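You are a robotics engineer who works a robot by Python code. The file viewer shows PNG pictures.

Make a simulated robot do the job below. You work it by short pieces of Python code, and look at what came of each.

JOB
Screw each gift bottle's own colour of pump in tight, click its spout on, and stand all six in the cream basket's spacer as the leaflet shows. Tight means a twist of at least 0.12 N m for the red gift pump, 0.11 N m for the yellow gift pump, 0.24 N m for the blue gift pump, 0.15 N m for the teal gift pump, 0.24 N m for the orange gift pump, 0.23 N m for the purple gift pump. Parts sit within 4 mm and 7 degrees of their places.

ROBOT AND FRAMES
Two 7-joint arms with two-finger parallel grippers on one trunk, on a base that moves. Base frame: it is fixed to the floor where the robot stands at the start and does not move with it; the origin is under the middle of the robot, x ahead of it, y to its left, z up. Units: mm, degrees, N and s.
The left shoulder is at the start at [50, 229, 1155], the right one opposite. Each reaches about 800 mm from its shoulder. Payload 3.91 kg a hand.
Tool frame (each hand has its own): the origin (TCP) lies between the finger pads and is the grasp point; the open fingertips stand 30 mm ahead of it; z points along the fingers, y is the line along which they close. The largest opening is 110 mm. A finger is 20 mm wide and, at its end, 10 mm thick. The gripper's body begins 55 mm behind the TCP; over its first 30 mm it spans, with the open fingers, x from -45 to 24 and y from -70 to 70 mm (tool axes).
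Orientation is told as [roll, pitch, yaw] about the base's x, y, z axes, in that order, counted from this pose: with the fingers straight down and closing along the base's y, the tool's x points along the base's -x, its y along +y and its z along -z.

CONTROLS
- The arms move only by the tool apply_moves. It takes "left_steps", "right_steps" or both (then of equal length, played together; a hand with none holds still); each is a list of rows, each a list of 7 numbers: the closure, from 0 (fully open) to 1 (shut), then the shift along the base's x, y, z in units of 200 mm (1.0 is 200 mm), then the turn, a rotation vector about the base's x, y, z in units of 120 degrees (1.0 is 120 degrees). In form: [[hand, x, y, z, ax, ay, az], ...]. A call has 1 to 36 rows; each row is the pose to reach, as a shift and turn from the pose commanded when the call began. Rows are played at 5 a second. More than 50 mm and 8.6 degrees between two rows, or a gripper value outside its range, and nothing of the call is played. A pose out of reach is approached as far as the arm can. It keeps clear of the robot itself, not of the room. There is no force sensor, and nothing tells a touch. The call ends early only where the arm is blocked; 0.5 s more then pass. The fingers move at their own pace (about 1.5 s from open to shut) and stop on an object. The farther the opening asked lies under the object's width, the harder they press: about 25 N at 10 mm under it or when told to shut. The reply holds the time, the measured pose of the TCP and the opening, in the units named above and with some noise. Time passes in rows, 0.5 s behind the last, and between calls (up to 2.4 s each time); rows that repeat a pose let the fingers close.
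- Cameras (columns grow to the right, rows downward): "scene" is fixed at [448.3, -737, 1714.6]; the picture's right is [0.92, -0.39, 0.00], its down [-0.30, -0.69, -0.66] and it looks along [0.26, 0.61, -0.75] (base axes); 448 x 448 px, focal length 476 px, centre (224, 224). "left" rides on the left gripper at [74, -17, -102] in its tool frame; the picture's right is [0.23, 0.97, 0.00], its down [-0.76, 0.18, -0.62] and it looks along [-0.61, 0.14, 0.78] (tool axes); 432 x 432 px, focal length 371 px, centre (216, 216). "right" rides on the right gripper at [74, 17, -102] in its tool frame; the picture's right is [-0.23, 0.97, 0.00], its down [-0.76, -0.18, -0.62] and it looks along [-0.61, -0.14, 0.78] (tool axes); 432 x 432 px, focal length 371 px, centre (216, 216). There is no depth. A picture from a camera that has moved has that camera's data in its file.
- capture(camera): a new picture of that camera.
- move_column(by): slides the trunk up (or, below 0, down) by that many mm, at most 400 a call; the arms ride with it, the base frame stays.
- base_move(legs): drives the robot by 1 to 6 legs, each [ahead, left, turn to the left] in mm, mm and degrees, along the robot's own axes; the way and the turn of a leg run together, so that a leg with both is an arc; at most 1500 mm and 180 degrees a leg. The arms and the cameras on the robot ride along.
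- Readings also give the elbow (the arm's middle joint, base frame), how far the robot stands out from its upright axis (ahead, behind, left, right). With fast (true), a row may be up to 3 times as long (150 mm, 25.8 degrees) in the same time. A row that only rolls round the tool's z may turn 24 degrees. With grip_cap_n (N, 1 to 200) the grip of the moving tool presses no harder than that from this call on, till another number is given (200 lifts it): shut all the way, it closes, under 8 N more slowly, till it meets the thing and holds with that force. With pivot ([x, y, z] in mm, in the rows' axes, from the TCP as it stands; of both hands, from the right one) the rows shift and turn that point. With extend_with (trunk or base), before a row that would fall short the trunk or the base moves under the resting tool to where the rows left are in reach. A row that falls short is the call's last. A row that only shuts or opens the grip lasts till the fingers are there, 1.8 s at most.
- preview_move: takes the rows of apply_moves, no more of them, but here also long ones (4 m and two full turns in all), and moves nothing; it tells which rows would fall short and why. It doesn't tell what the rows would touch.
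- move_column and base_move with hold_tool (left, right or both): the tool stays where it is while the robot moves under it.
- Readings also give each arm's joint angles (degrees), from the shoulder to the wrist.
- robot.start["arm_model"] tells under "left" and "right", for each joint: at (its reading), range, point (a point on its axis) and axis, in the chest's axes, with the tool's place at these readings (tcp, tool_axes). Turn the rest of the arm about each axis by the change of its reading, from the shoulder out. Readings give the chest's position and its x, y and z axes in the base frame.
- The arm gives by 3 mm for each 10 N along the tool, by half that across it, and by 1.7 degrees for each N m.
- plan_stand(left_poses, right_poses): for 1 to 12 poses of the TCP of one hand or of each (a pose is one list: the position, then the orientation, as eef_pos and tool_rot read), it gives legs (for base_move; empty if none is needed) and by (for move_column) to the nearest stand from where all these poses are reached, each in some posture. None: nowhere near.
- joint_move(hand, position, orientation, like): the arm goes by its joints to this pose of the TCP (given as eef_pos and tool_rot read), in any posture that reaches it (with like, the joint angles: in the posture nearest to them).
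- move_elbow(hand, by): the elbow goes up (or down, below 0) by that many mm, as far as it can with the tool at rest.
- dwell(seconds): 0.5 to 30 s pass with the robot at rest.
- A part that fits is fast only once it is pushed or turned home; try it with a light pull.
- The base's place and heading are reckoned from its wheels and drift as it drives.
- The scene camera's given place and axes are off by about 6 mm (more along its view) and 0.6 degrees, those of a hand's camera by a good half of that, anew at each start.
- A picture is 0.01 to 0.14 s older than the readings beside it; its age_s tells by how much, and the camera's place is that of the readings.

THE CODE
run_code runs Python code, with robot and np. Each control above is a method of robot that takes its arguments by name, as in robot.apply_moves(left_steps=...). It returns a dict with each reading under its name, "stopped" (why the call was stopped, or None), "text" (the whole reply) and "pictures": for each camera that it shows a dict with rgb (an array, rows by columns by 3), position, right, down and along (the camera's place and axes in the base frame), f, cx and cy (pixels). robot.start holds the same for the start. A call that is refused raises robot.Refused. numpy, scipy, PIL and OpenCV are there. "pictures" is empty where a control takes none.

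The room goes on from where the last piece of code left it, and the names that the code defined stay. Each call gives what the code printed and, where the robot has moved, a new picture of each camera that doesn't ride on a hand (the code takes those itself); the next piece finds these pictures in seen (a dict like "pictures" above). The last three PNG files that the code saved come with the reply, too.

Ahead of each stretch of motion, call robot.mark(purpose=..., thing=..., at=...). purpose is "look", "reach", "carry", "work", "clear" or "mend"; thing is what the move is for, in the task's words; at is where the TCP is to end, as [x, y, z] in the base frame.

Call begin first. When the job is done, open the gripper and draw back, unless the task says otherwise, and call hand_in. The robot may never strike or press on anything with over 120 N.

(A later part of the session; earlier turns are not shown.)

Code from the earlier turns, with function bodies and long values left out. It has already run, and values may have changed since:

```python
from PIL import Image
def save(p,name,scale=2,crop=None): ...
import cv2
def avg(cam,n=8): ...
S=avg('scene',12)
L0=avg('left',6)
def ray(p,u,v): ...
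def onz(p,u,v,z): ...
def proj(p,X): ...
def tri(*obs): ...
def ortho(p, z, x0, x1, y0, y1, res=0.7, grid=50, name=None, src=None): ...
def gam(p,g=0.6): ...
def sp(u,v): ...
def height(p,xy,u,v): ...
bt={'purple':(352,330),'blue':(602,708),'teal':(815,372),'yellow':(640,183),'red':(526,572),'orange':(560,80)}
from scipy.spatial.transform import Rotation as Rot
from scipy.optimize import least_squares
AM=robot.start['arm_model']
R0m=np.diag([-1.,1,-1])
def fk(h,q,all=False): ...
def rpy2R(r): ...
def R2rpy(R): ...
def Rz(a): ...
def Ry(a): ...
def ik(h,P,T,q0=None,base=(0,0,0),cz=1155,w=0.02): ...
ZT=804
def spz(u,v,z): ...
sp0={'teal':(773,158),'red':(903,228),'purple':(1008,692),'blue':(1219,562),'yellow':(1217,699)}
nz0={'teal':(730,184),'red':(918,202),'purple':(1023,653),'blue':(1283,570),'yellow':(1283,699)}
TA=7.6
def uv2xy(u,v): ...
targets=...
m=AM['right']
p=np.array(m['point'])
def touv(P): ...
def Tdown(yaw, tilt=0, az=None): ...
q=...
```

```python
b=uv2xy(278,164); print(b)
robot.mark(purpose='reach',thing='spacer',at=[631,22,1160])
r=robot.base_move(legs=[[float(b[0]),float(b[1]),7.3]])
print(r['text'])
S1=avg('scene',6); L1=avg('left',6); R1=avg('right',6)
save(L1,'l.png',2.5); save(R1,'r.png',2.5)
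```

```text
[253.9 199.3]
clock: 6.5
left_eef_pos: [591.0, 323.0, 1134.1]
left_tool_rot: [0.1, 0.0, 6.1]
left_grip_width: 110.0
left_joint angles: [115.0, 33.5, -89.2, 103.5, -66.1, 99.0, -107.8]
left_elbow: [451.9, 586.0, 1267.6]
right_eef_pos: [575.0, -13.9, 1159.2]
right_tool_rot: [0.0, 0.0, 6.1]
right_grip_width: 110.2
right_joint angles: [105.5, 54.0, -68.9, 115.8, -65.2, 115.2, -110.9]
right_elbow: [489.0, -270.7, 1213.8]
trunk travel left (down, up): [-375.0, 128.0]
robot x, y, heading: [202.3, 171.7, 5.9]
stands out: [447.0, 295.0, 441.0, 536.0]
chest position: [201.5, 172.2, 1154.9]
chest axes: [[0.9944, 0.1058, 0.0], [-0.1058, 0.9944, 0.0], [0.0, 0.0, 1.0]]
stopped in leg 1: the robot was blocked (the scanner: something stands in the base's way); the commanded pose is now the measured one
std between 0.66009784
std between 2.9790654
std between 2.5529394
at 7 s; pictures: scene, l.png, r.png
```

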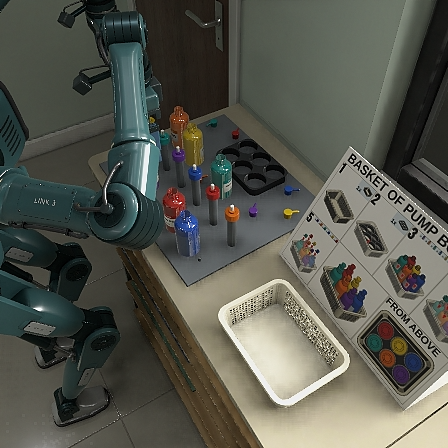

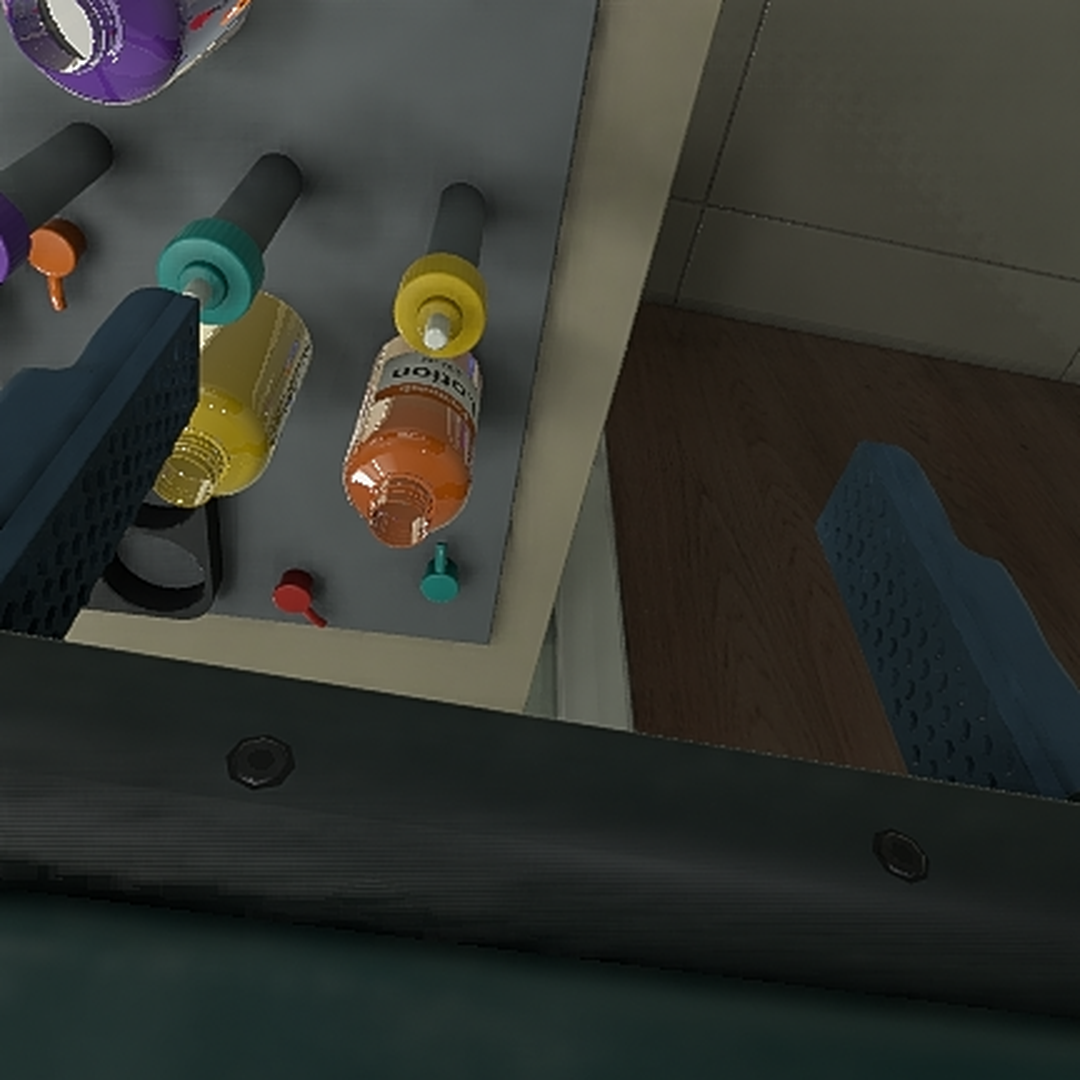

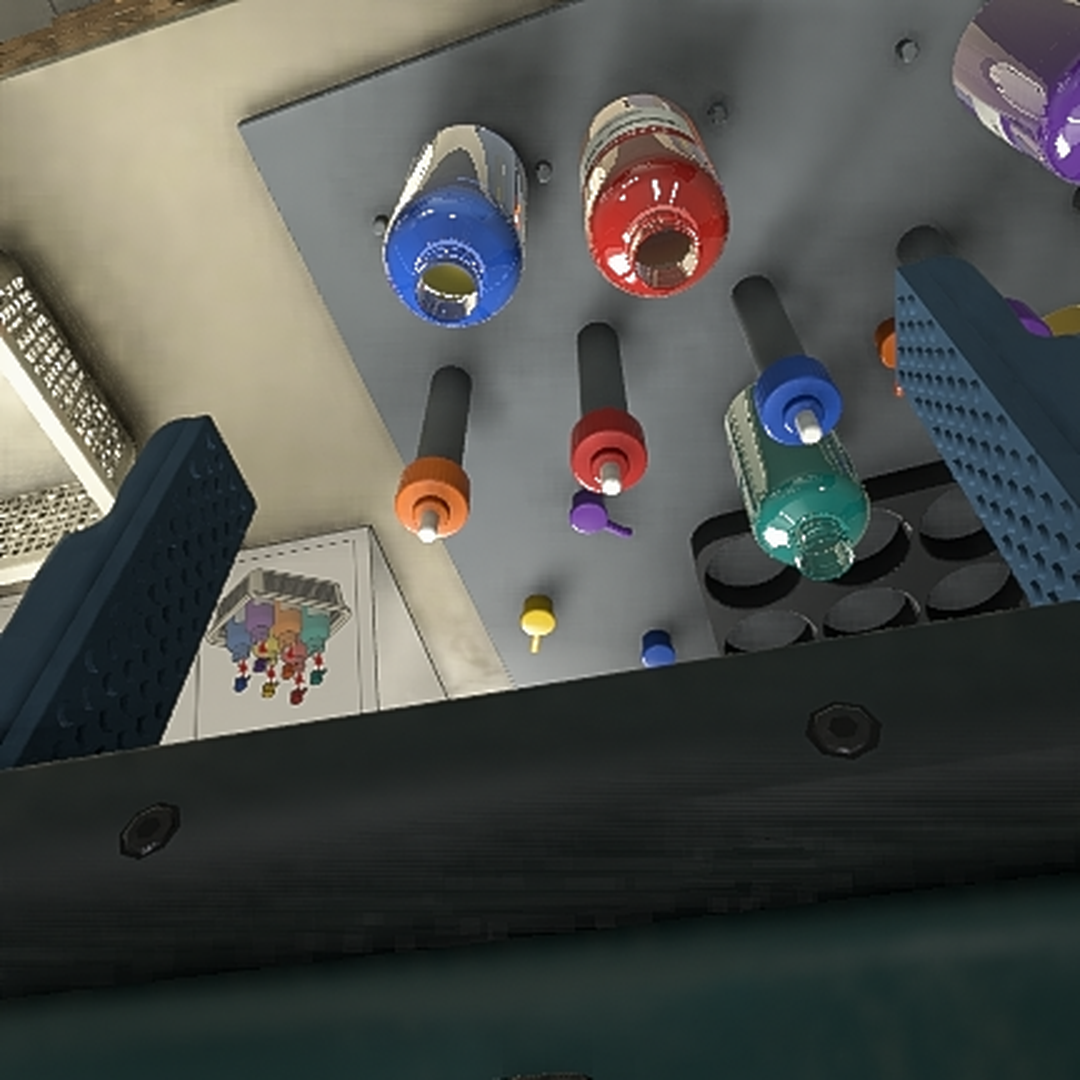

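```python
save(gam(S1),'a.png',5,(0,215,200,448))
print(touv(np.array([202.3,171.7])))
```

```text
[223.2 143.4]
at 7 s; pictures: a.png
```

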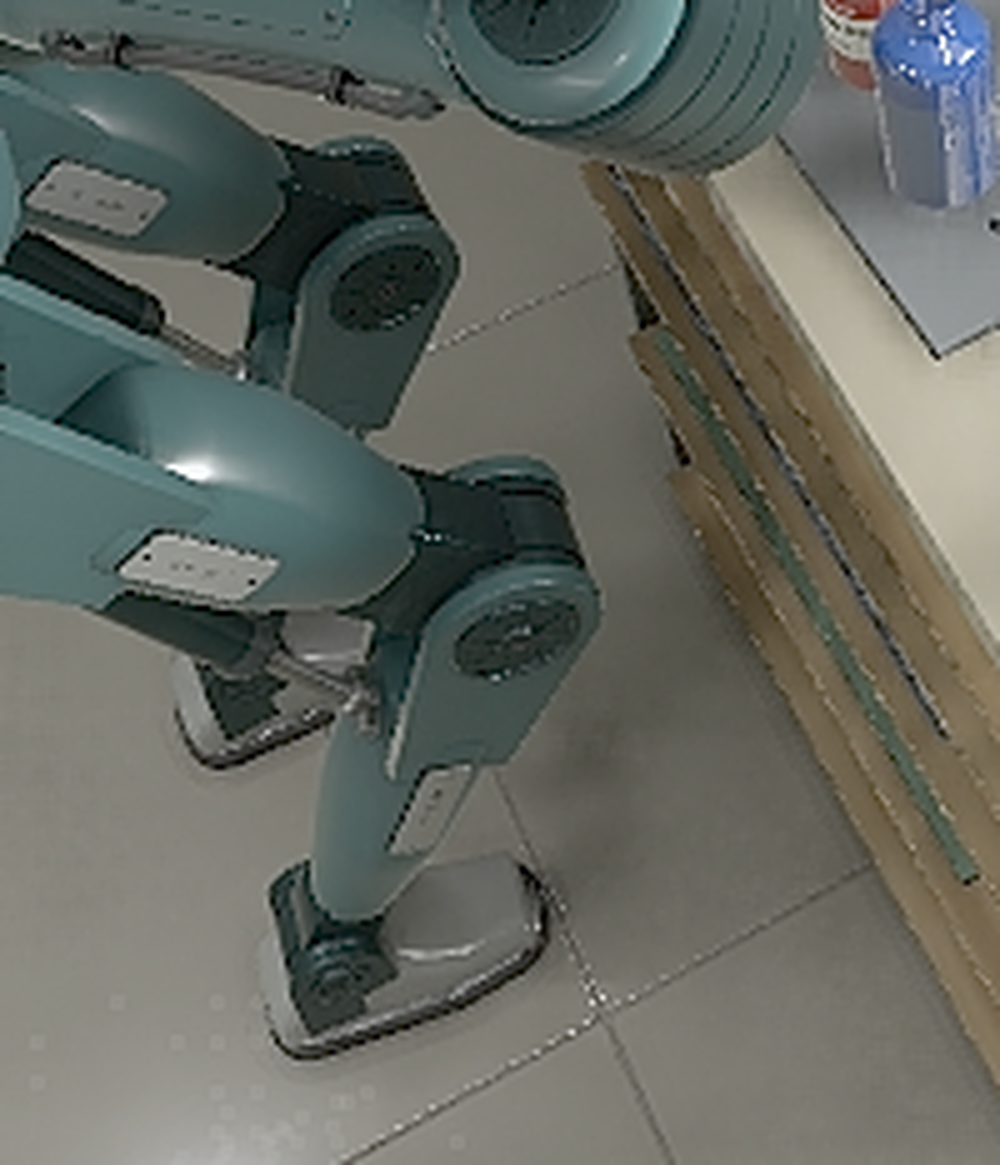

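```python
def inrobot(p,b):
    q=dict(p); B=Rz(b[2]).T
    q['position']=B@(p['position']-np.array([b[0],b[1],0]))
    for k in('right','down','along'): q[k]=B@p[k]
    return q
Sa=inrobot(S,(0,0.2,0.3)); Sb=inrobot(S1,(202.3,171.7,5.9))
print('left knee inner',tri((Sa,99/4,200+577/4),(Sb,387/5,215+288/5)))
print('right knee outer',tri((Sa,137/4,200+949/4),(Sb,519/5,215+635/5)))
print('right toe',onz(Sb,545/5,215+930/5,10),onz(Sb,520/5,215+865/5,30),'heel',onz(Sb,290/5,215+1050/5,5))
Kx=tri((Sa,137/4,200+949/4),(Sb,519/5,215+635/5))[0]
o,d=ray(Sb,600/5,215+605/5); print('rim',o+d*(Kx[1]-o[1])/d[1])
```

```text
left knee inner (array([174.7,  81.2, 457.6]), [1.8, 1.8])
right knee outer (array([ 164.3, -200. ,  472.9]), [0.8, 0.8])
right toe [ 107.  -159.6   10. ] [ 108.1 -115.    30. ] heel [ -77.7 -150.7    5. ]
rim [ 212.3 -200.   463.6]
at 7 s; pictures: none, as the robot has not moved
```

```python
robot.mark(purpose='reach',thing='spacer',at=[620,190,1160])
r=robot.base_move(legs=[[-4,-20,31.7]])
print(r['text'])
S2=avg('scene',4); L2=avg('left',4); R2=avg('right',6)
save(R2,'r.png',2.5)
print(touv(np.array(r['robot x, y, heading'][:2])))
```

```text
clock: 8.6
left_eef_pos: [462.6, 482.6, 1135.1]
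left_tool_rot: [0.0, 0.0, 37.2]
left_grip_width: 110.0
left_joint angles: [115.0, 33.5, -89.2, 103.5, -66.1, 99.0, -107.9]
left_elbow: [208.7, 636.5, 1270.6]
right_eef_pos: [621.4, 185.1, 1160.1]
right_tool_rot: [-0.1, 0.1, 37.2]
right_grip_width: 110.2
right_joint angles: [105.5, 54.0, -68.9, 115.8, -65.2, 115.2, -110.8]
right_elbow: [679.8, -77.1, 1215.3]
trunk travel left (down, up): [-375.0, 128.0]
robot x, y, heading: [206.0, 154.0, 37.1]
stands out: [448.0, 295.0, 440.0, 537.0]
chest position: [206.1, 153.3, 1155.4]
chest axes: [[0.7977, 0.6031, 0.0], [-0.6031, 0.7977, 0.0002], [0.0002, -0.0002, 1.0]]
std between 0.599733
std between 2.0356822
std between 4.764407
[224.6 125.4]
at 9 s; pictures: scene, r.png
```

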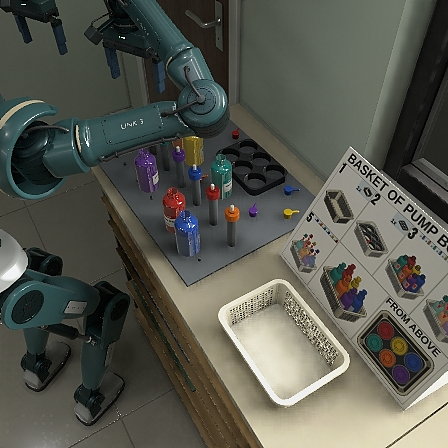

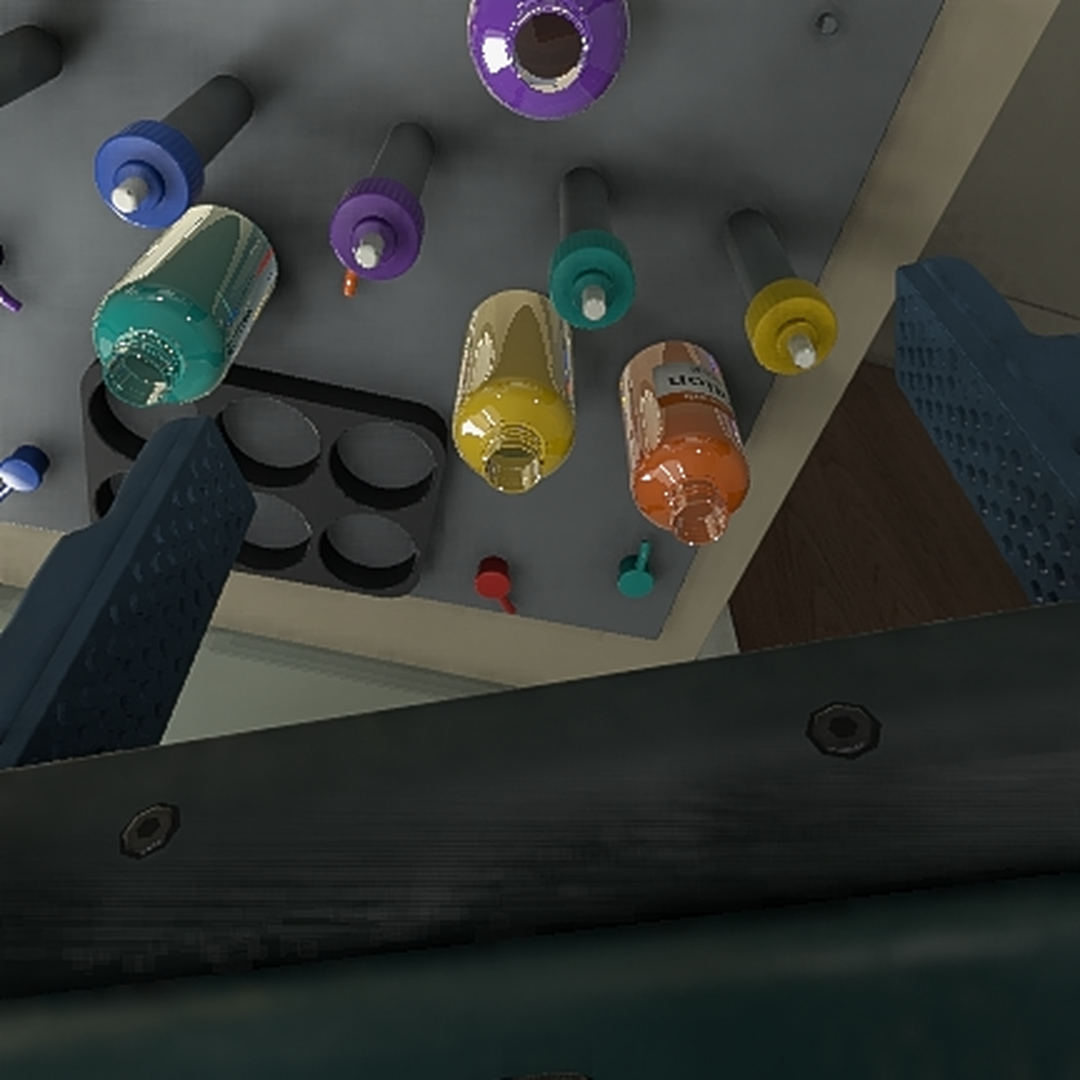

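```python
from scipy import ndimage as ndi
from scipy.optimize import minimize
from scipy.spatial.transform import Slerp
np.set_printoptions(precision=2,suppress=True,linewidth=170)
ps=[robot.capture(camera='right')['pictures']['right'] for _ in range(8)]
print(np.array([q['position'] for q in ps])); print(np.array([q['along'] for q in ps])*100, [q['age_s'] for q in ps])
print(np.std([q['rgb'].astype(float) for q in ps],0).mean(),[q['rgb'].mean().round(1) for q in ps])
# camera in tool frame (nominal) from the readings
def camR(p): return np.stack([p['right'],p['down'],p['along']],1)
for h,pp in (('right',[(robot.start,robot.start['pictures']['right']),(r,R2)]),('left',[(robot.start,robot.start['pictures']['left']),(r,L2)])):
    for rr,p in pp:
        T=rpy2R(rr[h+'_tool_rot']); print(h,T.T@(p['position']-np.array(rr[h+'_eef_pos'])),np.round(T.T@camR(p),4).T.tolist())
```

```text
[[ 551.6  154.7 1261.8]
 [ 551.6  154.7 1261.8]
 [ 551.6  154.7 1261.8]
 [ 551.6  154.7 1261.8]
 [ 551.6  154.7 1261.8]
 [ 551.6  154.7 1261.8]
 [ 551.6  154.7 1261.8]
 [ 551.6  154.7 1261.8]]
[[ 56.99  25.34 -78.17]
 [ 56.99  25.34 -78.17]
 [ 56.99  25.34 -78.17]
 [ 56.99  25.34 -78.17]
 [ 56.99  25.34 -78.17]
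 [ 56.99  25.34 -78.17]
 [ 56.99  25.34 -78.17]
 [ 56.99  25.34 -78.17]] [0.111, 0.111, 0.111, 0.111, 0.111, 0.111, 0.111, 0.111]
1.7362613977383403 [np.float64(52.5), np.float64(57.9), np.float64(55.7), np.float64(55.8), np.float64(56.4), np.float64(54.0), np.float64(56.5), np.float64(54.4)]
right [  72.7   18.4 -101.3] [[-0.2277, 0.9737, -0.0019], [-0.7614, -0.1792, -0.6231], [-0.607, -0.1404, 0.7822]]
right [  74.15   17.81 -101.6 ] [[-0.2297, 0.9733, -0.0028], [-0.7596, -0.181, -0.6246], [-0.6085, -0.1414, 0.7809]]
left [  74.2  -15.6 -101.5] [[0.2296, 0.9733, -0.0002], [-0.7609, 0.1794, -0.6235], [-0.6068, 0.1434, 0.7818]]
left [  74.62  -16.43 -101.1 ] [[0.2277, 0.9738, 0.0009], [-0.7608, 0.1785, -0.624], [-0.6077, 0.1413, 0.7814]]
at 9 s; pictures: none, as the robot has not moved
```

```python
lib=r'''
def rv(R): return np.degrees(Rot.from_matrix(R).as_rotvec())
def Rv(v): return Rot.from_rotvec(np.radians(v)).as_matrix()
def meas(r,h): return np.array(r[h+'_eef_pos'],float), rpy2R(r[h+'_tool_rot'])
def gval(w): return float(np.clip(1-w/110.,0,1))
def path(P0,T0,wps,v=42.,w=7.6,rad=40.,n=None,ease=3):
    """wps: list of (P,T). Returns a list of (P,T) rows along a corner-rounded path."""
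    K=[(np.array(P0,float),T0)]+[(np.array(p,float),t) for p,t in wps]
    Ps=[];Qs=[]
    for (a,A),(b,B) in zip(K[:-1],K[1:]):
        d=rv(B@A.T); L=max(np.linalg.norm(b-a),np.linalg.norm(d)*v/w,1e-3); m=max(int(np.ceil(L/1.0)),1)
        s=np.arange(m)/m
        Ps.append(a+np.outer(s,b-a)); Qs.append((Rot.from_rotvec(np.radians(np.outer(s,d)))*Rot.from_matrix(A)).as_quat())
    Ps=np.vstack(Ps+[K[-1][0][None]]); Qs=np.vstack(Qs+[Rot.from_matrix(K[-1][1]).as_quat()[None]])
    for i in range(1,len(Qs)):
        if Qs[i]@Qs[i-1]<0: Qs[i]*=-1
    k=int(rad)
    if k>1 and len(K)>2:
        def sm(X):
            Xp=np.vstack([np.repeat(X[:1],k,0),X,np.repeat(X[-1:],k,0)]); return ndi.uniform_filter1d(Xp,k,axis=0,mode='nearest')
        Ps=sm(Ps);Qs=sm(Qs)
    Qs/=np.linalg.norm(Qs,axis=1)[:,None]
    da=np.degrees(2*np.arccos(np.clip((Qs[1:]*Qs[:-1]).sum(1),-1,1)))
    ds=np.maximum(np.linalg.norm(np.diff(Ps,axis=0),axis=1)/v,da/w)+1e-9; s=np.r_[0,np.cumsum(ds)]
    def prof(n):
        i=np.arange(n); return np.minimum(np.minimum((i+1)/ease*1.3,(n-i)/(ease+0.5)),1.0)
    if n is None:
        n=1
        while prof(n).sum()<s[-1]: n+=1
    c=np.cumsum(prof(n)); c=c/c[-1]*s[-1]
    out=[]
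    for x in c:
        P=np.array([np.interp(x,s,Ps[:,j]) for j in range(3)]); q=np.array([np.interp(x,s,Qs[:,j]) for j in range(4)])
        out.append((P,Rot.from_quat(q).as_matrix()))
    out[-1]=K[-1]
    return out
def rows_of(h,poses,grips):
    P0,T0=CMD[h]
    return [[float(g)]+((P-P0)/200).tolist()+(rv(T@T0.T)/120).tolist() for (P,T),g in zip(poses,grips)]
def gl(h,g,n):
    if g is None: return [GR[h]]*n
    if np.isscalar(g): return [g]*n
    return list(g)+[g[-1]]*(n-len(g))
LOG=[]
def play(right=None,left=None,gr=None,gl_=None,preview=False,quiet=False,**kw):
    global LAST
    n=max(len(right or []),len(left or [])); pl={}
    for h,ps,g in(('right',right,gr),('left',left,gl_)):
        if ps is None and g is not None: ps=[CMD[h]]
        if ps is not None: ps=list(ps)+[ps[-1]]*(n-len(ps)); pl[h]=(ps,gl(h,g,n))
    if preview:
        ix=np.unique(np.linspace(0,n-1,min(n,36)).round().astype(int))
        r=robot.preview_move(**{h+'_steps':rows_of(h,[ps[i] for i in ix],[gs[i] for i in ix]) for h,(ps,gs) in pl.items()}); print(r['text']); return r
    parts=int(np.ceil(n/36)); cut=np.linspace(0,n,parts+1).round().astype(int)
    for a,b in zip(cut[:-1],cut[1:]):
        r=robot.apply_moves(**{h+'_steps':rows_of(h,ps[a:b],gs[a:b]) for h,(ps,gs) in pl.items()},**kw); LAST=r
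        for h,(ps,gs) in pl.items(): CMD[h]=ps[b-1]; GR[h]=gs[b-1]
        extra=[l for l in r['text'].split('\n') if not any(l.startswith(k) for k in('clock','left_','right_','trunk travel','robot x','stands out','chest'))]
        LOG.append((dict(CMD),{k:v for k,v in r.items() if k not in('pictures','text')}))
        if r['stopped'] or any('short' in l or 'measured' in l for l in extra):
            print('!!',r['stopped'],extra)
            for h in pl: CMD[h]=meas(r,h)
            show(r,list(pl)); raise RuntimeError('move stopped')
        if extra and not quiet: print(extra)
    if not quiet: show(r,list(pl))
    return r
def show(r,hs=('right','left')):
    for h in hs:
        P,T=meas(r,h); print(f"t={r['clock']} {h} pos {P} rot {r[h+'_tool_rot']} w {r[h+'_grip_width']} dP {P-CMD[h][0]} dR {rv(T@CMD[h][1].T)} q {r[h+'_joint angles']} elbow {r[h+'_elbow']} chestz {r['chest position'][2]}")
def P_(h,wps,**k): return path(*CMD[h],wps,**k)
def Tside(az,down=0): return Rz(az)@Ry(-90+down)@Rz(180)@R0m
'''
exec(lib)
LAST=r
CMD={h:meas(r,h) for h in('left','right')}; GR={'left':0.,'right':0.}
CMD={h:(CMD[h][0],rpy2R([0,0,37.2])) for h in CMD}
BASE=(206.1,153.7,37.1)
def avg(cam,n=4):
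    ps=[robot.capture(camera=cam)['pictures'][cam] for _ in range(n)]
    p=dict(ps[-1]); p['f32']=np.mean([q['rgb'].astype(np.float32) for q in ps],0); p['rgb']=np.clip(p['f32']+.5,0,255).astype(np.uint8)
    return p
R2=avg('right',8)
ortho(gam(R2,.7),826,760,1020,30,420,0.3,20,name='a.png')
pr=P_('right',[((880,165,1070),Tdown(-62)),((918,162,990),Tdown(-80))]); print(len(pr)); play(right=pr,preview=True)
q0=np.array(r['left_joint angles'])
for az in(-10,-25):
    P=np.array([632,209,890.])-110*Rz(az)[:,0]
    for seed in ([40,20,-80,110,-40,-60,-100],[40,20,-80,110,130,60,80],[10,20,-50,110,-40,-60,-100]):
        q,e=ik('left',P,Tside(az),q0=seed,base=BASE); _,_,pts=fk('left',q,True); print(az,q.round(),e.round(1),'elbow',Rz(BASE[2])@pts[3]+[206,154,1155])
```

```text
18
every row is in reach
-10 [ 31.  18. -96. 114. -59. -51. -93.] 0.0 elbow [183.21 519.99 895.51]
-10 [ 30.  18. -96. 114. 120.  51.  87.] 0.0 elbow [180.64 518.6  893.97]
-10 [  11.   17.  -78.  114.  -61.  -34. -107.] 0.0 elbow [114.51 461.87 859.35]
-25 [ 34.  27. -89. 114. -60. -26. -85.] 0.0 elbow [161.78 560.37 918.13]
-25 [ 35.  27. -91. 114. 119.  27.  97.] 0.0 elbow [166.06 563.66 921.89]
-25 [  20.   25.  -74.  114.  -47.  -15. -107.] 0.0 elbow [121.92 519.61 884.92]
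at 9 s; pictures: scene, a.png
```

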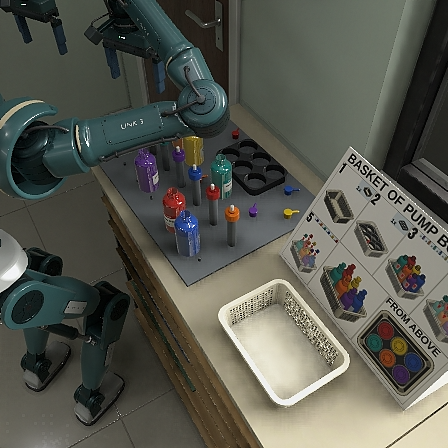

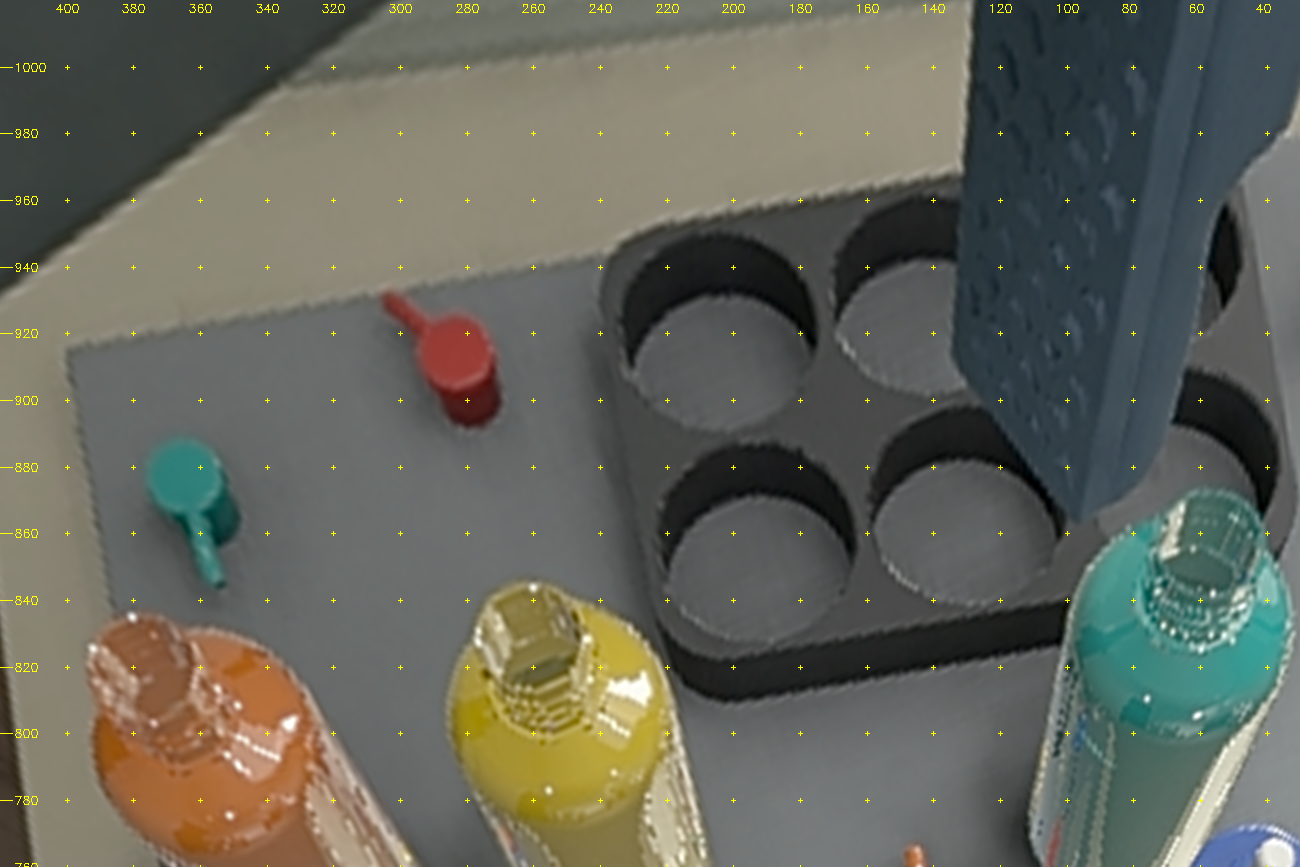

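```python
def fkw(h,q,r=None):
    r=r or LAST; C=np.array(r['chest axes']).T; c=np.array(r['chest position'])
    P,T,pts=fk(h,q,True); return C@P+c,C@T,[C@p+c for p in pts]
print('purple neck',onz(R2,548/2.5,48/2.5,930))
Pl=np.array([614,185,890.])-110*Rz(-15)[:,0]
q1,e=ik('left',Pl,Tside(-15),q0=[32,20,-93,114,-60,-42,-90],base=BASE); print(q1.round(),e)
q0=np.array(LAST['left_joint angles']); wl=[]
for s in np.linspace(0,1,9)[1:]:
    P,T,pts=fkw('left',q0+(q1-q0)*s); wl.append((P,T)); print(P.round(),T[:,2],T[:,0],'wrist',pts[5].round(),'elbow',pts[3].round())
wl[-1]=(Pl,Tside(-15))
print('direct turn',np.linalg.norm(rv(Tside(-15)@CMD['left'][1].T)))
pl=P_('left',wl,rad=20); print(len(pl)); play(left=pl,preview=True)
```

```text
purple neck [607.53 182.57 930.  ]
[ 29.  20. -96. 116. -60. -46. -94.] 0.0014755113630429877
[ 496.  426. 1067.] [ 0.07 -0.29 -0.96] [-0.8  -0.59  0.12] wrist [ 483.  480. 1248.] elbow [ 232.  643. 1223.]
[ 517.  364. 1016.] [ 0.14 -0.55 -0.82] [-0.77 -0.58  0.26] wrist [ 491.  469. 1173.] elbow [ 246.  644. 1172.]
[529. 306. 983.] [ 0.23 -0.75 -0.62] [-0.71 -0.56  0.42] wrist [ 486.  448. 1101.] elbow [ 253.  638. 1119.]
[536. 258. 963.] [ 0.35 -0.85 -0.38] [-0.62 -0.52  0.59] wrist [ 469.  420. 1036.] elbow [ 252.  626. 1066.]
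[539. 226. 951.] [ 0.51 -0.84 -0.16] [-0.5  -0.44  0.75] wrist [442. 386. 981.] elbow [ 242.  608. 1014.]
[538. 210. 938.] [ 0.69 -0.72  0.  ] [-0.34 -0.33  0.88] wrist [407. 347. 937.] elbow [225. 584. 967.]
[530. 207. 918.] [ 0.85 -0.52  0.06] [-0.17 -0.17  0.97] wrist [367. 305. 907.] elbow [200. 554. 926.]
[508. 213. 890.] [ 0.97 -0.26 -0.  ] [ 0. -0.  1.] wrist [324. 262. 890.] elbow [169. 520. 893.]
direct turn 143.75086457279258
23
every row is in reach
at 9 s; pictures: scene
```

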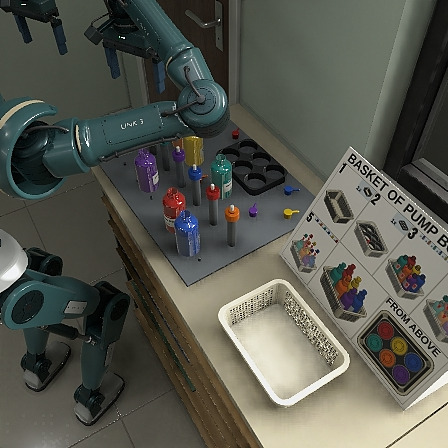

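```python
lib2=r'''
def boxpts(x,y,z,d=7):
    g=[np.linspace(a,b,max(2,int(np.ceil(abs(b-a)/d))+1)) for a,b in(x,y,z)]
    P=np.stack(np.meshgrid(*g,indexing='ij'),-1); m=np.ones(P.shape[:3],bool); m[1:-1,1:-1,1:-1]=False
    return P[m]
def hand_pts(h,w):
    s=1 if h=='right' else -1; o={}
    o['finger']=np.vstack([boxpts((-10,10),(k*w/2,k*(w/2+10)),(5,30),5) for k in(1,-1)]+[boxpts((-12,12),(k*w/2,k*(w/2+17)),(-55,5),6) for k in(1,-1)])
    o['body']=np.vstack([boxpts((-45,24),(-70,70),(-85,-55)),boxpts((-50,45),(-70,70),(-135,-85),10)])
    o['cam']=boxpts((45,100),(s*17-28,s*17+28),(-140,-85),9)
    a=np.radians(np.arange(0,360,20)); o['wrist']=np.array([[55*np.cos(t),55*np.sin(t),z] for t in a for z in np.arange(-245,-134,15)])
    return o
def clear(h,poses,w,skip=(),top=4,sub=3,start=None):
    res={}; pts=hand_pts(h,w); prev=start or poses[0]
    for i,(P1,T1) in enumerate(poses):
        d=rv(T1@prev[1].T)
        for f in np.arange(1,sub+1)/sub:
            P=prev[0]+(P1-prev[0])*f; T=Rv(d*f)@prev[1]
            for part,X in pts.items():
                W=X@T.T+P; ds={}
                for n,cyls in OBJ.items():
                    if n in skip: continue
                    best=1e9
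                    for (x,y,r_,z0,z1) in cyls:
                        a=np.hypot(W[:,0]-x,W[:,1]-y)-r_; b=np.maximum(W[:,2]-z1,z0-W[:,2])
                        best=min(best,np.where((a<0)&(b<0),np.maximum(a,b),np.hypot(np.maximum(a,0),np.maximum(b,0))).min())
                    ds[n]=best
                U=W@Rz(TA)
                if 'table' not in skip: ds['table']=np.hypot(np.maximum(UE-U[:,0],0),np.maximum(W[:,2]-ZT,0)).min()
                ds['wall']=(UW-U[:,0]).min()
                Q=(W-LF[0])@LF[1]; ds['leaflet']=np.linalg.norm(np.maximum(np.maximum(-Q,Q-LF[2]),0),axis=1).min()
                for n,v_ in ds.items():
                    if n not in res or v_<res[n][0]: res[n]=(round(float(v_),1),part,i)
        prev=(P1,T1)
    print(h,'clear:',sorted(res.items(),key=lambda t:t[1][0])[:top])
'''
exec(lib2)
ZT=804; UE=522; UW=1040
off=np.array([-21,-25,0])
ee=np.array([0.101,-0.995,0]); uu=np.array([145.4,14.8,276.3])/312.6
LF=(np.array([848,-143.6,802])+off,np.stack([ee,uu,np.cross(uu,ee)*np.sign(np.cross(uu,ee)[0])],1),np.array([427,313,60.]))
COL=['purple','red','blue','teal','yellow','orange']
BOT={'purple':(632,209),'blue':(654,-38),'teal':(802,107),'yellow':(780,256),'red':(651,42),'orange':(773,344)}
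PUMP={'yellow':(683,337),'teal':(697,255),'purple':(712,175),'blue':(726,93),'red':(741,12),'orange':(755,-68)}
BOT={k:np.array(v)+off[:2] for k,v in BOT.items()}; PUMP={k:np.array(v)+off[:2] for k,v in PUMP.items()}
OBJ={}
def setbot(k,xy,top=0,z=None):
    z=ZT if z is None else z
    OBJ['b_'+k]=[(*xy,28,z,z+100),(*xy,19,z+100,z+112),(*xy,13,z+110,z+130)]+([(*xy,18,z+110,z+140),(*xy,12,z+140,z+165)] if top else [])
def setpump(k,xy,there=True): OBJ['p_'+k]=[(*xy,10,ZT,ZT+108)]+([(*xy,18,ZT+100,ZT+122),(*xy,5,ZT+120,ZT+138)] if there else [])
for k in COL: setbot(k,BOT[k]); setpump(k,PUMP[k])
AZ=-28
Pl=np.array([608,183,890.])-105*Rz(AZ)[:,0]
T0=CMD['left'][1]; d=rv(Tside(AZ)@T0.T)
pl=P_('left',[(np.array([490,275,945.]),Rv(d*0.8)@T0),(Pl,Tside(AZ))]); print(len(pl)); play(left=pl,preview=True); clear('left',pl,100)
pr=P_('right',[((860,140,1060),Tdown(-62)),((900,135,985),Tdown(-80))],n=len(pl)); clear('right',pr,60); play(right=pr,left=pl,preview=True)
q=np.array(LAST['left_joint angles'])
for P,T in pl[::2]:
    q,e=ik('left',P,T,q0=q,base=BASE); print(q.round(),round(e,1),(P-190*T[:,2]).round())
```

```text
20
every row is in reach
left clear: [('table', (37.1, 'body', 19)), ('b_purple', (62.7, 'finger', 19)), ('p_yellow', (82.8, 'finger', 19)), ('p_teal', (95.9, 'finger', 19))]
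right clear: [('wall', (58.0, 'body', 19)), ('b_teal', (77.9, 'finger', 18)), ('b_yellow', (119.9, 'finger', 19)), ('p_purple', (135.8, 'finger', 11))]
every row is in reach
[ 114.   34.  -89.  104.  -65.   97. -106.] 0.0 [ 463.  485. 1319.]
[110.  36. -89. 107. -62.  88. -96.] 0.0 [ 459.  492. 1290.]
[104.  39. -89. 111. -60.  76. -87.] 0.0 [ 450.  497. 1251.]
[ 98.  41. -90. 116. -62.  63. -78.] 0.0 [ 436.  496. 1206.]
[ 92.  43. -92. 122. -66.  47. -69.] 0.0 [ 418.  487. 1156.]
[ 86.  44. -96. 126. -76.  30. -56.] 0.0 [ 398.  470. 1103.]
[  67.   43.  -89.  129. -106.   22.  -30.] 0.0 [ 377.  442. 1047.]
[  38.   37.  -74.  129. -133.   23.  -16.] 0.0 [358. 405. 992.]
[  16.   28.  -64.  123. -147.   19.  -13.] 0.0 [350. 363. 936.]
[   4.   20.  -60.  117. -153.   12.  -14.] 0.0 [348. 329. 897.]
at 9 s; pictures: scene
```

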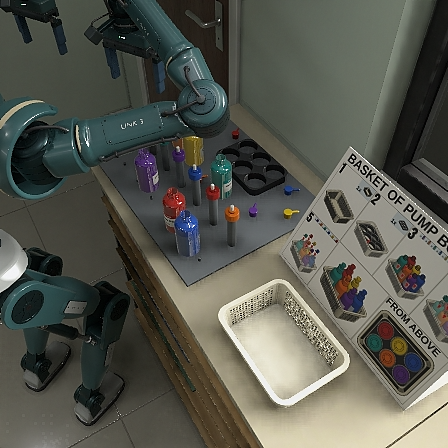

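```python
AZ=-22
Pl=np.array([608,183,888.])-100*Rz(AZ)[:,0]
q1,e=ik('left',Pl,Tside(AZ),q0=[34,24,-92,114,-60,-35,-88],base=BASE); print(q1.round(),e)
q0=np.array(LAST['left_joint angles']); wl=[]
for s in np.linspace(0,1,13)[1:]:
    q=q0+(q1-q0)*s; P,T,pts=fkw('left',q); P=P+np.array([-22,6,0])*np.sin(np.pi*s); wl.append((P,T))
wl[-1]=(Pl,Tside(AZ))
pl=P_('left',wl,rad=20); print(len(pl)); clear('left',pl,84)
pr=P_('right',[((860,140,1060),Tdown(-62)),((900,135,985),Tdown(-80))],n=len(pl)); play(right=pr,left=pl,preview=True)
q=np.array(LAST['left_joint angles'])
for P,T in pl[::2]:
    q,e=ik('left',P,T,q0=q,base=BASE); print(q.round(),round(e,1),(P-190*T[:,2]).round())
```

```text
[ 32.  23. -95. 115. -60. -36. -90.] 0.0008565964653439334
22
left clear: [('b_purple', (39.0, 'finger', 17)), ('table', (39.0, 'body', 21)), ('p_teal', (77.7, 'finger', 16)), ('p_yellow', (88.7, 'finger', 16))]
every row is in reach
[ 113.   33.  -89.  104.  -66.   96. -107.] 0.0 [ 465.  483. 1311.]
[ 103.   34.  -89.  107.  -66.   82. -105.] 0.0 [ 473.  484. 1250.]
[  94.   34.  -88.  110.  -66.   68. -102.] 0.0 [ 474.  479. 1186.]
[  84.   33.  -88.  112.  -66.   54. -100.] 0.0 [ 468.  468. 1128.]
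[ 75.  33. -89. 113. -67.  41. -97.] 0.0 [ 457.  451. 1075.]
[ 67.  31. -89. 114. -68.  27. -94.] 0.0 [ 442.  430. 1027.]
[ 60.  30. -91. 115. -69.  13. -91.] 0.0 [424. 406. 985.]
[ 55.  28. -95. 115. -67.  -2. -90.] 0.0 [404. 378. 950.]
[ 48.  26. -96. 115. -63. -15. -90.] 0.0 [382. 349. 922.]
[ 39.  24. -96. 115. -61. -26. -91.] 0.0 [359. 318. 901.]
[ 33.  23. -95. 115. -60. -34. -90.] 0.0 [342. 296. 890.]
at 9 s; pictures: scene
```

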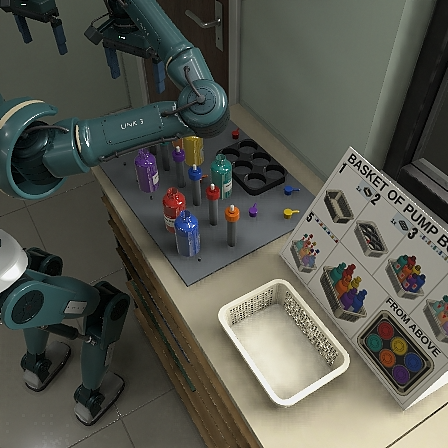

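```python
robot.mark(purpose='reach',thing='spacer',at=[900,135,985])
r=play(right=pr,left=pl,gr=gval(36),gl_=gval(84))
R3=avg('right',8); L3=avg('left',6); R3['r']=r; L3['r']=r
save(gam(R3,.75),'r.png',2.5); save(gam(L3,.75),'l.png',2)
```

```text
["left joints allow a turn about the tool's z of: [120.0, -130.0]", "right joints allow a turn about the tool's z of: [220.0, -120.0]"]
t=13.4 right pos [899.3 133.7 985.4] rot [0.0, -0.1, -80.3] w 35.6 dP [-0.7 -1.3  0.4] dR [-0.1  -0.02 -0.3 ] q [96.4, 54.7, -97.1, 66.0, -85.9, 89.8, -51.7] elbow [687.1, -73.1, 1172.9] chestz 1155.0
t=13.4 left pos [514.3 220.  887.3] rot [-152.1, 89.9, 6.0] w 83.8 dP [-0.98 -0.46 -0.7 ] dR [ 0.01 -0.1   0.1 ] q [36.0, 22.3, -98.6, 115.0, -60.6, -39.0, -86.3] elbow [186.5, 548.9, 919.0] chestz 1155.0
at 13 s; pictures: scene, r.png, l.png
```

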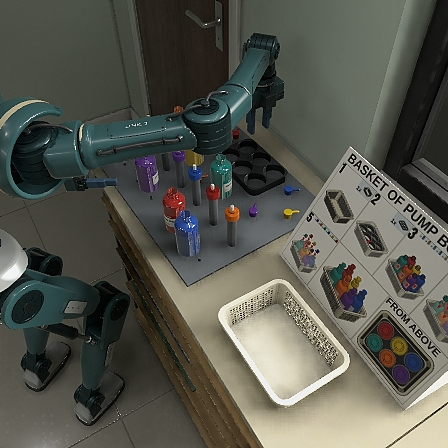

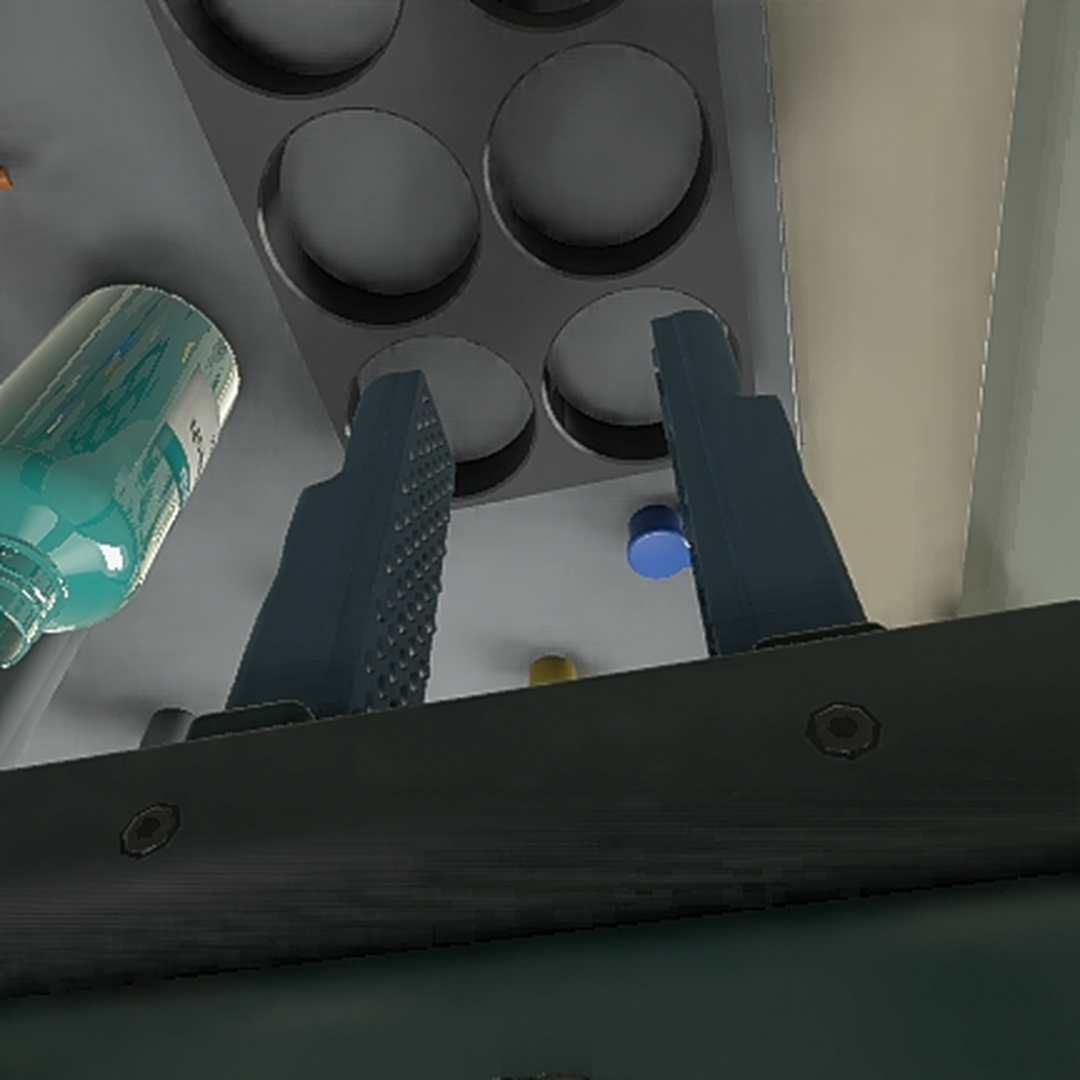

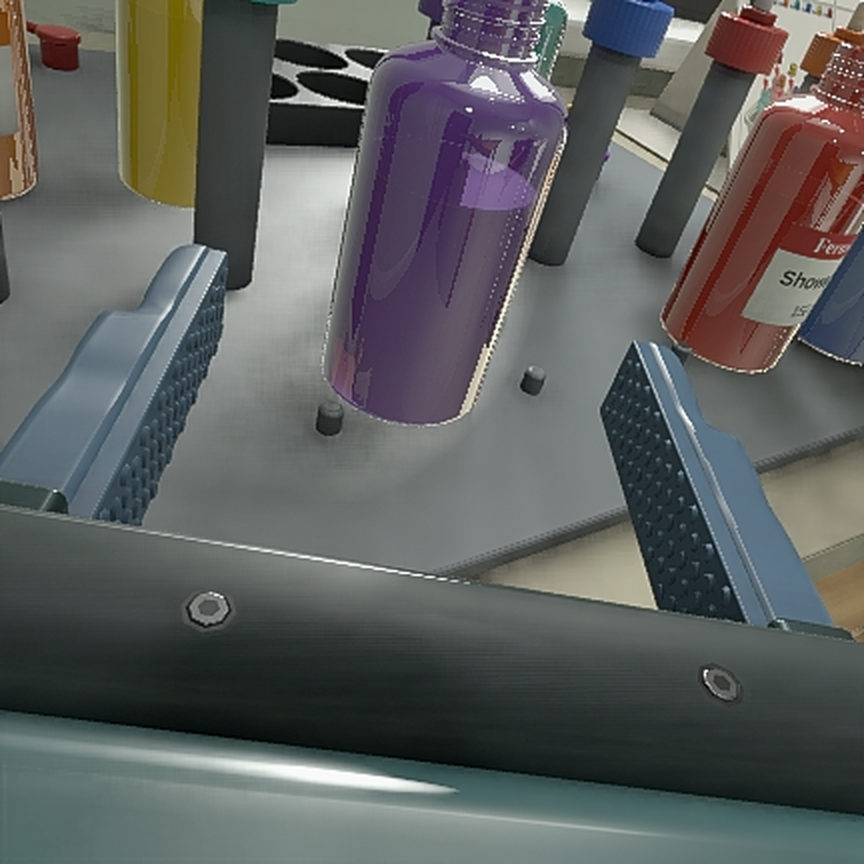

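```python
def nomcam(h):
    s=1 if h=='right' else -1
    return None
Ms={'right':[],'left':[]}
for h,pp in (('right',[(robot.start,robot.start['pictures']['right']),(LOG[-1][1],R3)]),('left',[(robot.start,robot.start['pictures']['left']),(LOG[-1][1],L3)])):
    for rr,p in pp:
        T=rpy2R(rr[h+'_tool_rot']); print(h,T.T@(p['position']-np.array(rr[h+'_eef_pos'])),np.round(T.T@camR(p),4).T.tolist())
# nominal mount: camera looks at a point on the tool axis
def mount(h):
    s=1 if h=='right' else -1
    al=np.array([-0.6078,-s*0.1415,0.7814]); al/=np.linalg.norm(al); rt=np.cross([0,0,1.],al)*-1; rt/=np.linalg.norm(rt)
    return np.array([74.,17.2*s,-102.]),np.stack([rt,np.cross(al,rt),al],1)
print(mount('right')[1].T.round(4).tolist())
CAL={'right':np.zeros(6),'left':np.zeros(6)}
def toolcam(h,cal=None):
    c,M=mount(h); cal=CAL[h] if cal is None else cal; M=Rv(cal[3:])@M
    return dict(position=c+cal[:3],right=M[:,0],down=M[:,1],along=M[:,2],f=371.2,cx=216.,cy=216.)
def overlay(p,curves,name=None,crop=None,scale=4,g=0.7,cam=None,col=(255,255,0)):
    crop=crop or (0,0,p['rgb'].shape[1],p['rgb'].shape[0]); crop=tuple(int(c) for c in crop)
    im=Image.fromarray(gam(p,g)['rgb']).crop(crop); im=np.array(im.resize((int(im.width*scale),int(im.height*scale)),Image.BICUBIC))
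    for C in curves:
        uv=(proj(cam or p,np.atleast_2d(C))-np.array(crop[:2]))*scale-.5
        if len(uv)==1: cv2.drawMarker(im,tuple(int(round(t)) for t in uv[0]),col,cv2.MARKER_CROSS,9,1)
        else: cv2.polylines(im,[np.round(uv*8).astype(np.int32)],False,col,1,cv2.LINE_AA,3)
    if name: Image.fromarray(im).save(name)
    return im
def padcurves(w): return [np.array([[10,k*w/2,-55],[10,k*w/2,30],[-10,k*w/2,30],[-10,k*w/2,-55]]) for k in(1,-1)]+[np.array([[10,k*w/2,30],[10,k*(w/2+10),30]]) for k in (1,-1)]
overlay(R3,padcurves(35.7),'a.png',(80,110,370,300),5,0.5,toolcam('right'))
overlay(R2,padcurves(110),'b.png',(0,90,432,320),3.6,0.5,toolcam('right'))
overlay(L3,padcurves(84),'c.png',(0,110,432,330),3.6,0.6,toolcam('left'))
```

```text
right [  72.7   18.4 -101.3] [[-0.2277, 0.9737, -0.0019], [-0.7614, -0.1792, -0.6231], [-0.607, -0.1404, 0.7822]]
right [  76.18   18.02 -102.83] [[-0.225, 0.9743, 0.0009], [-0.7618, -0.1753, -0.6236], [-0.6074, -0.1409, 0.7818]]
left [  74.2  -15.6 -101.5] [[0.2296, 0.9733, -0.0002], [-0.7609, 0.1794, -0.6235], [-0.6068, 0.1434, 0.7818]]
left [  73.34  -18.29 -102.81] [[0.2269, 0.9739, 0.0004], [-0.7598, 0.1773, -0.6255], [-0.6093, 0.1416, 0.7802]]
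[[-0.2267, 0.974, -0.0], [-0.761, -0.1772, -0.624], [-0.6078, -0.1415, 0.7814]]
at 13 s; pictures: a.png, b.png, c.png
```

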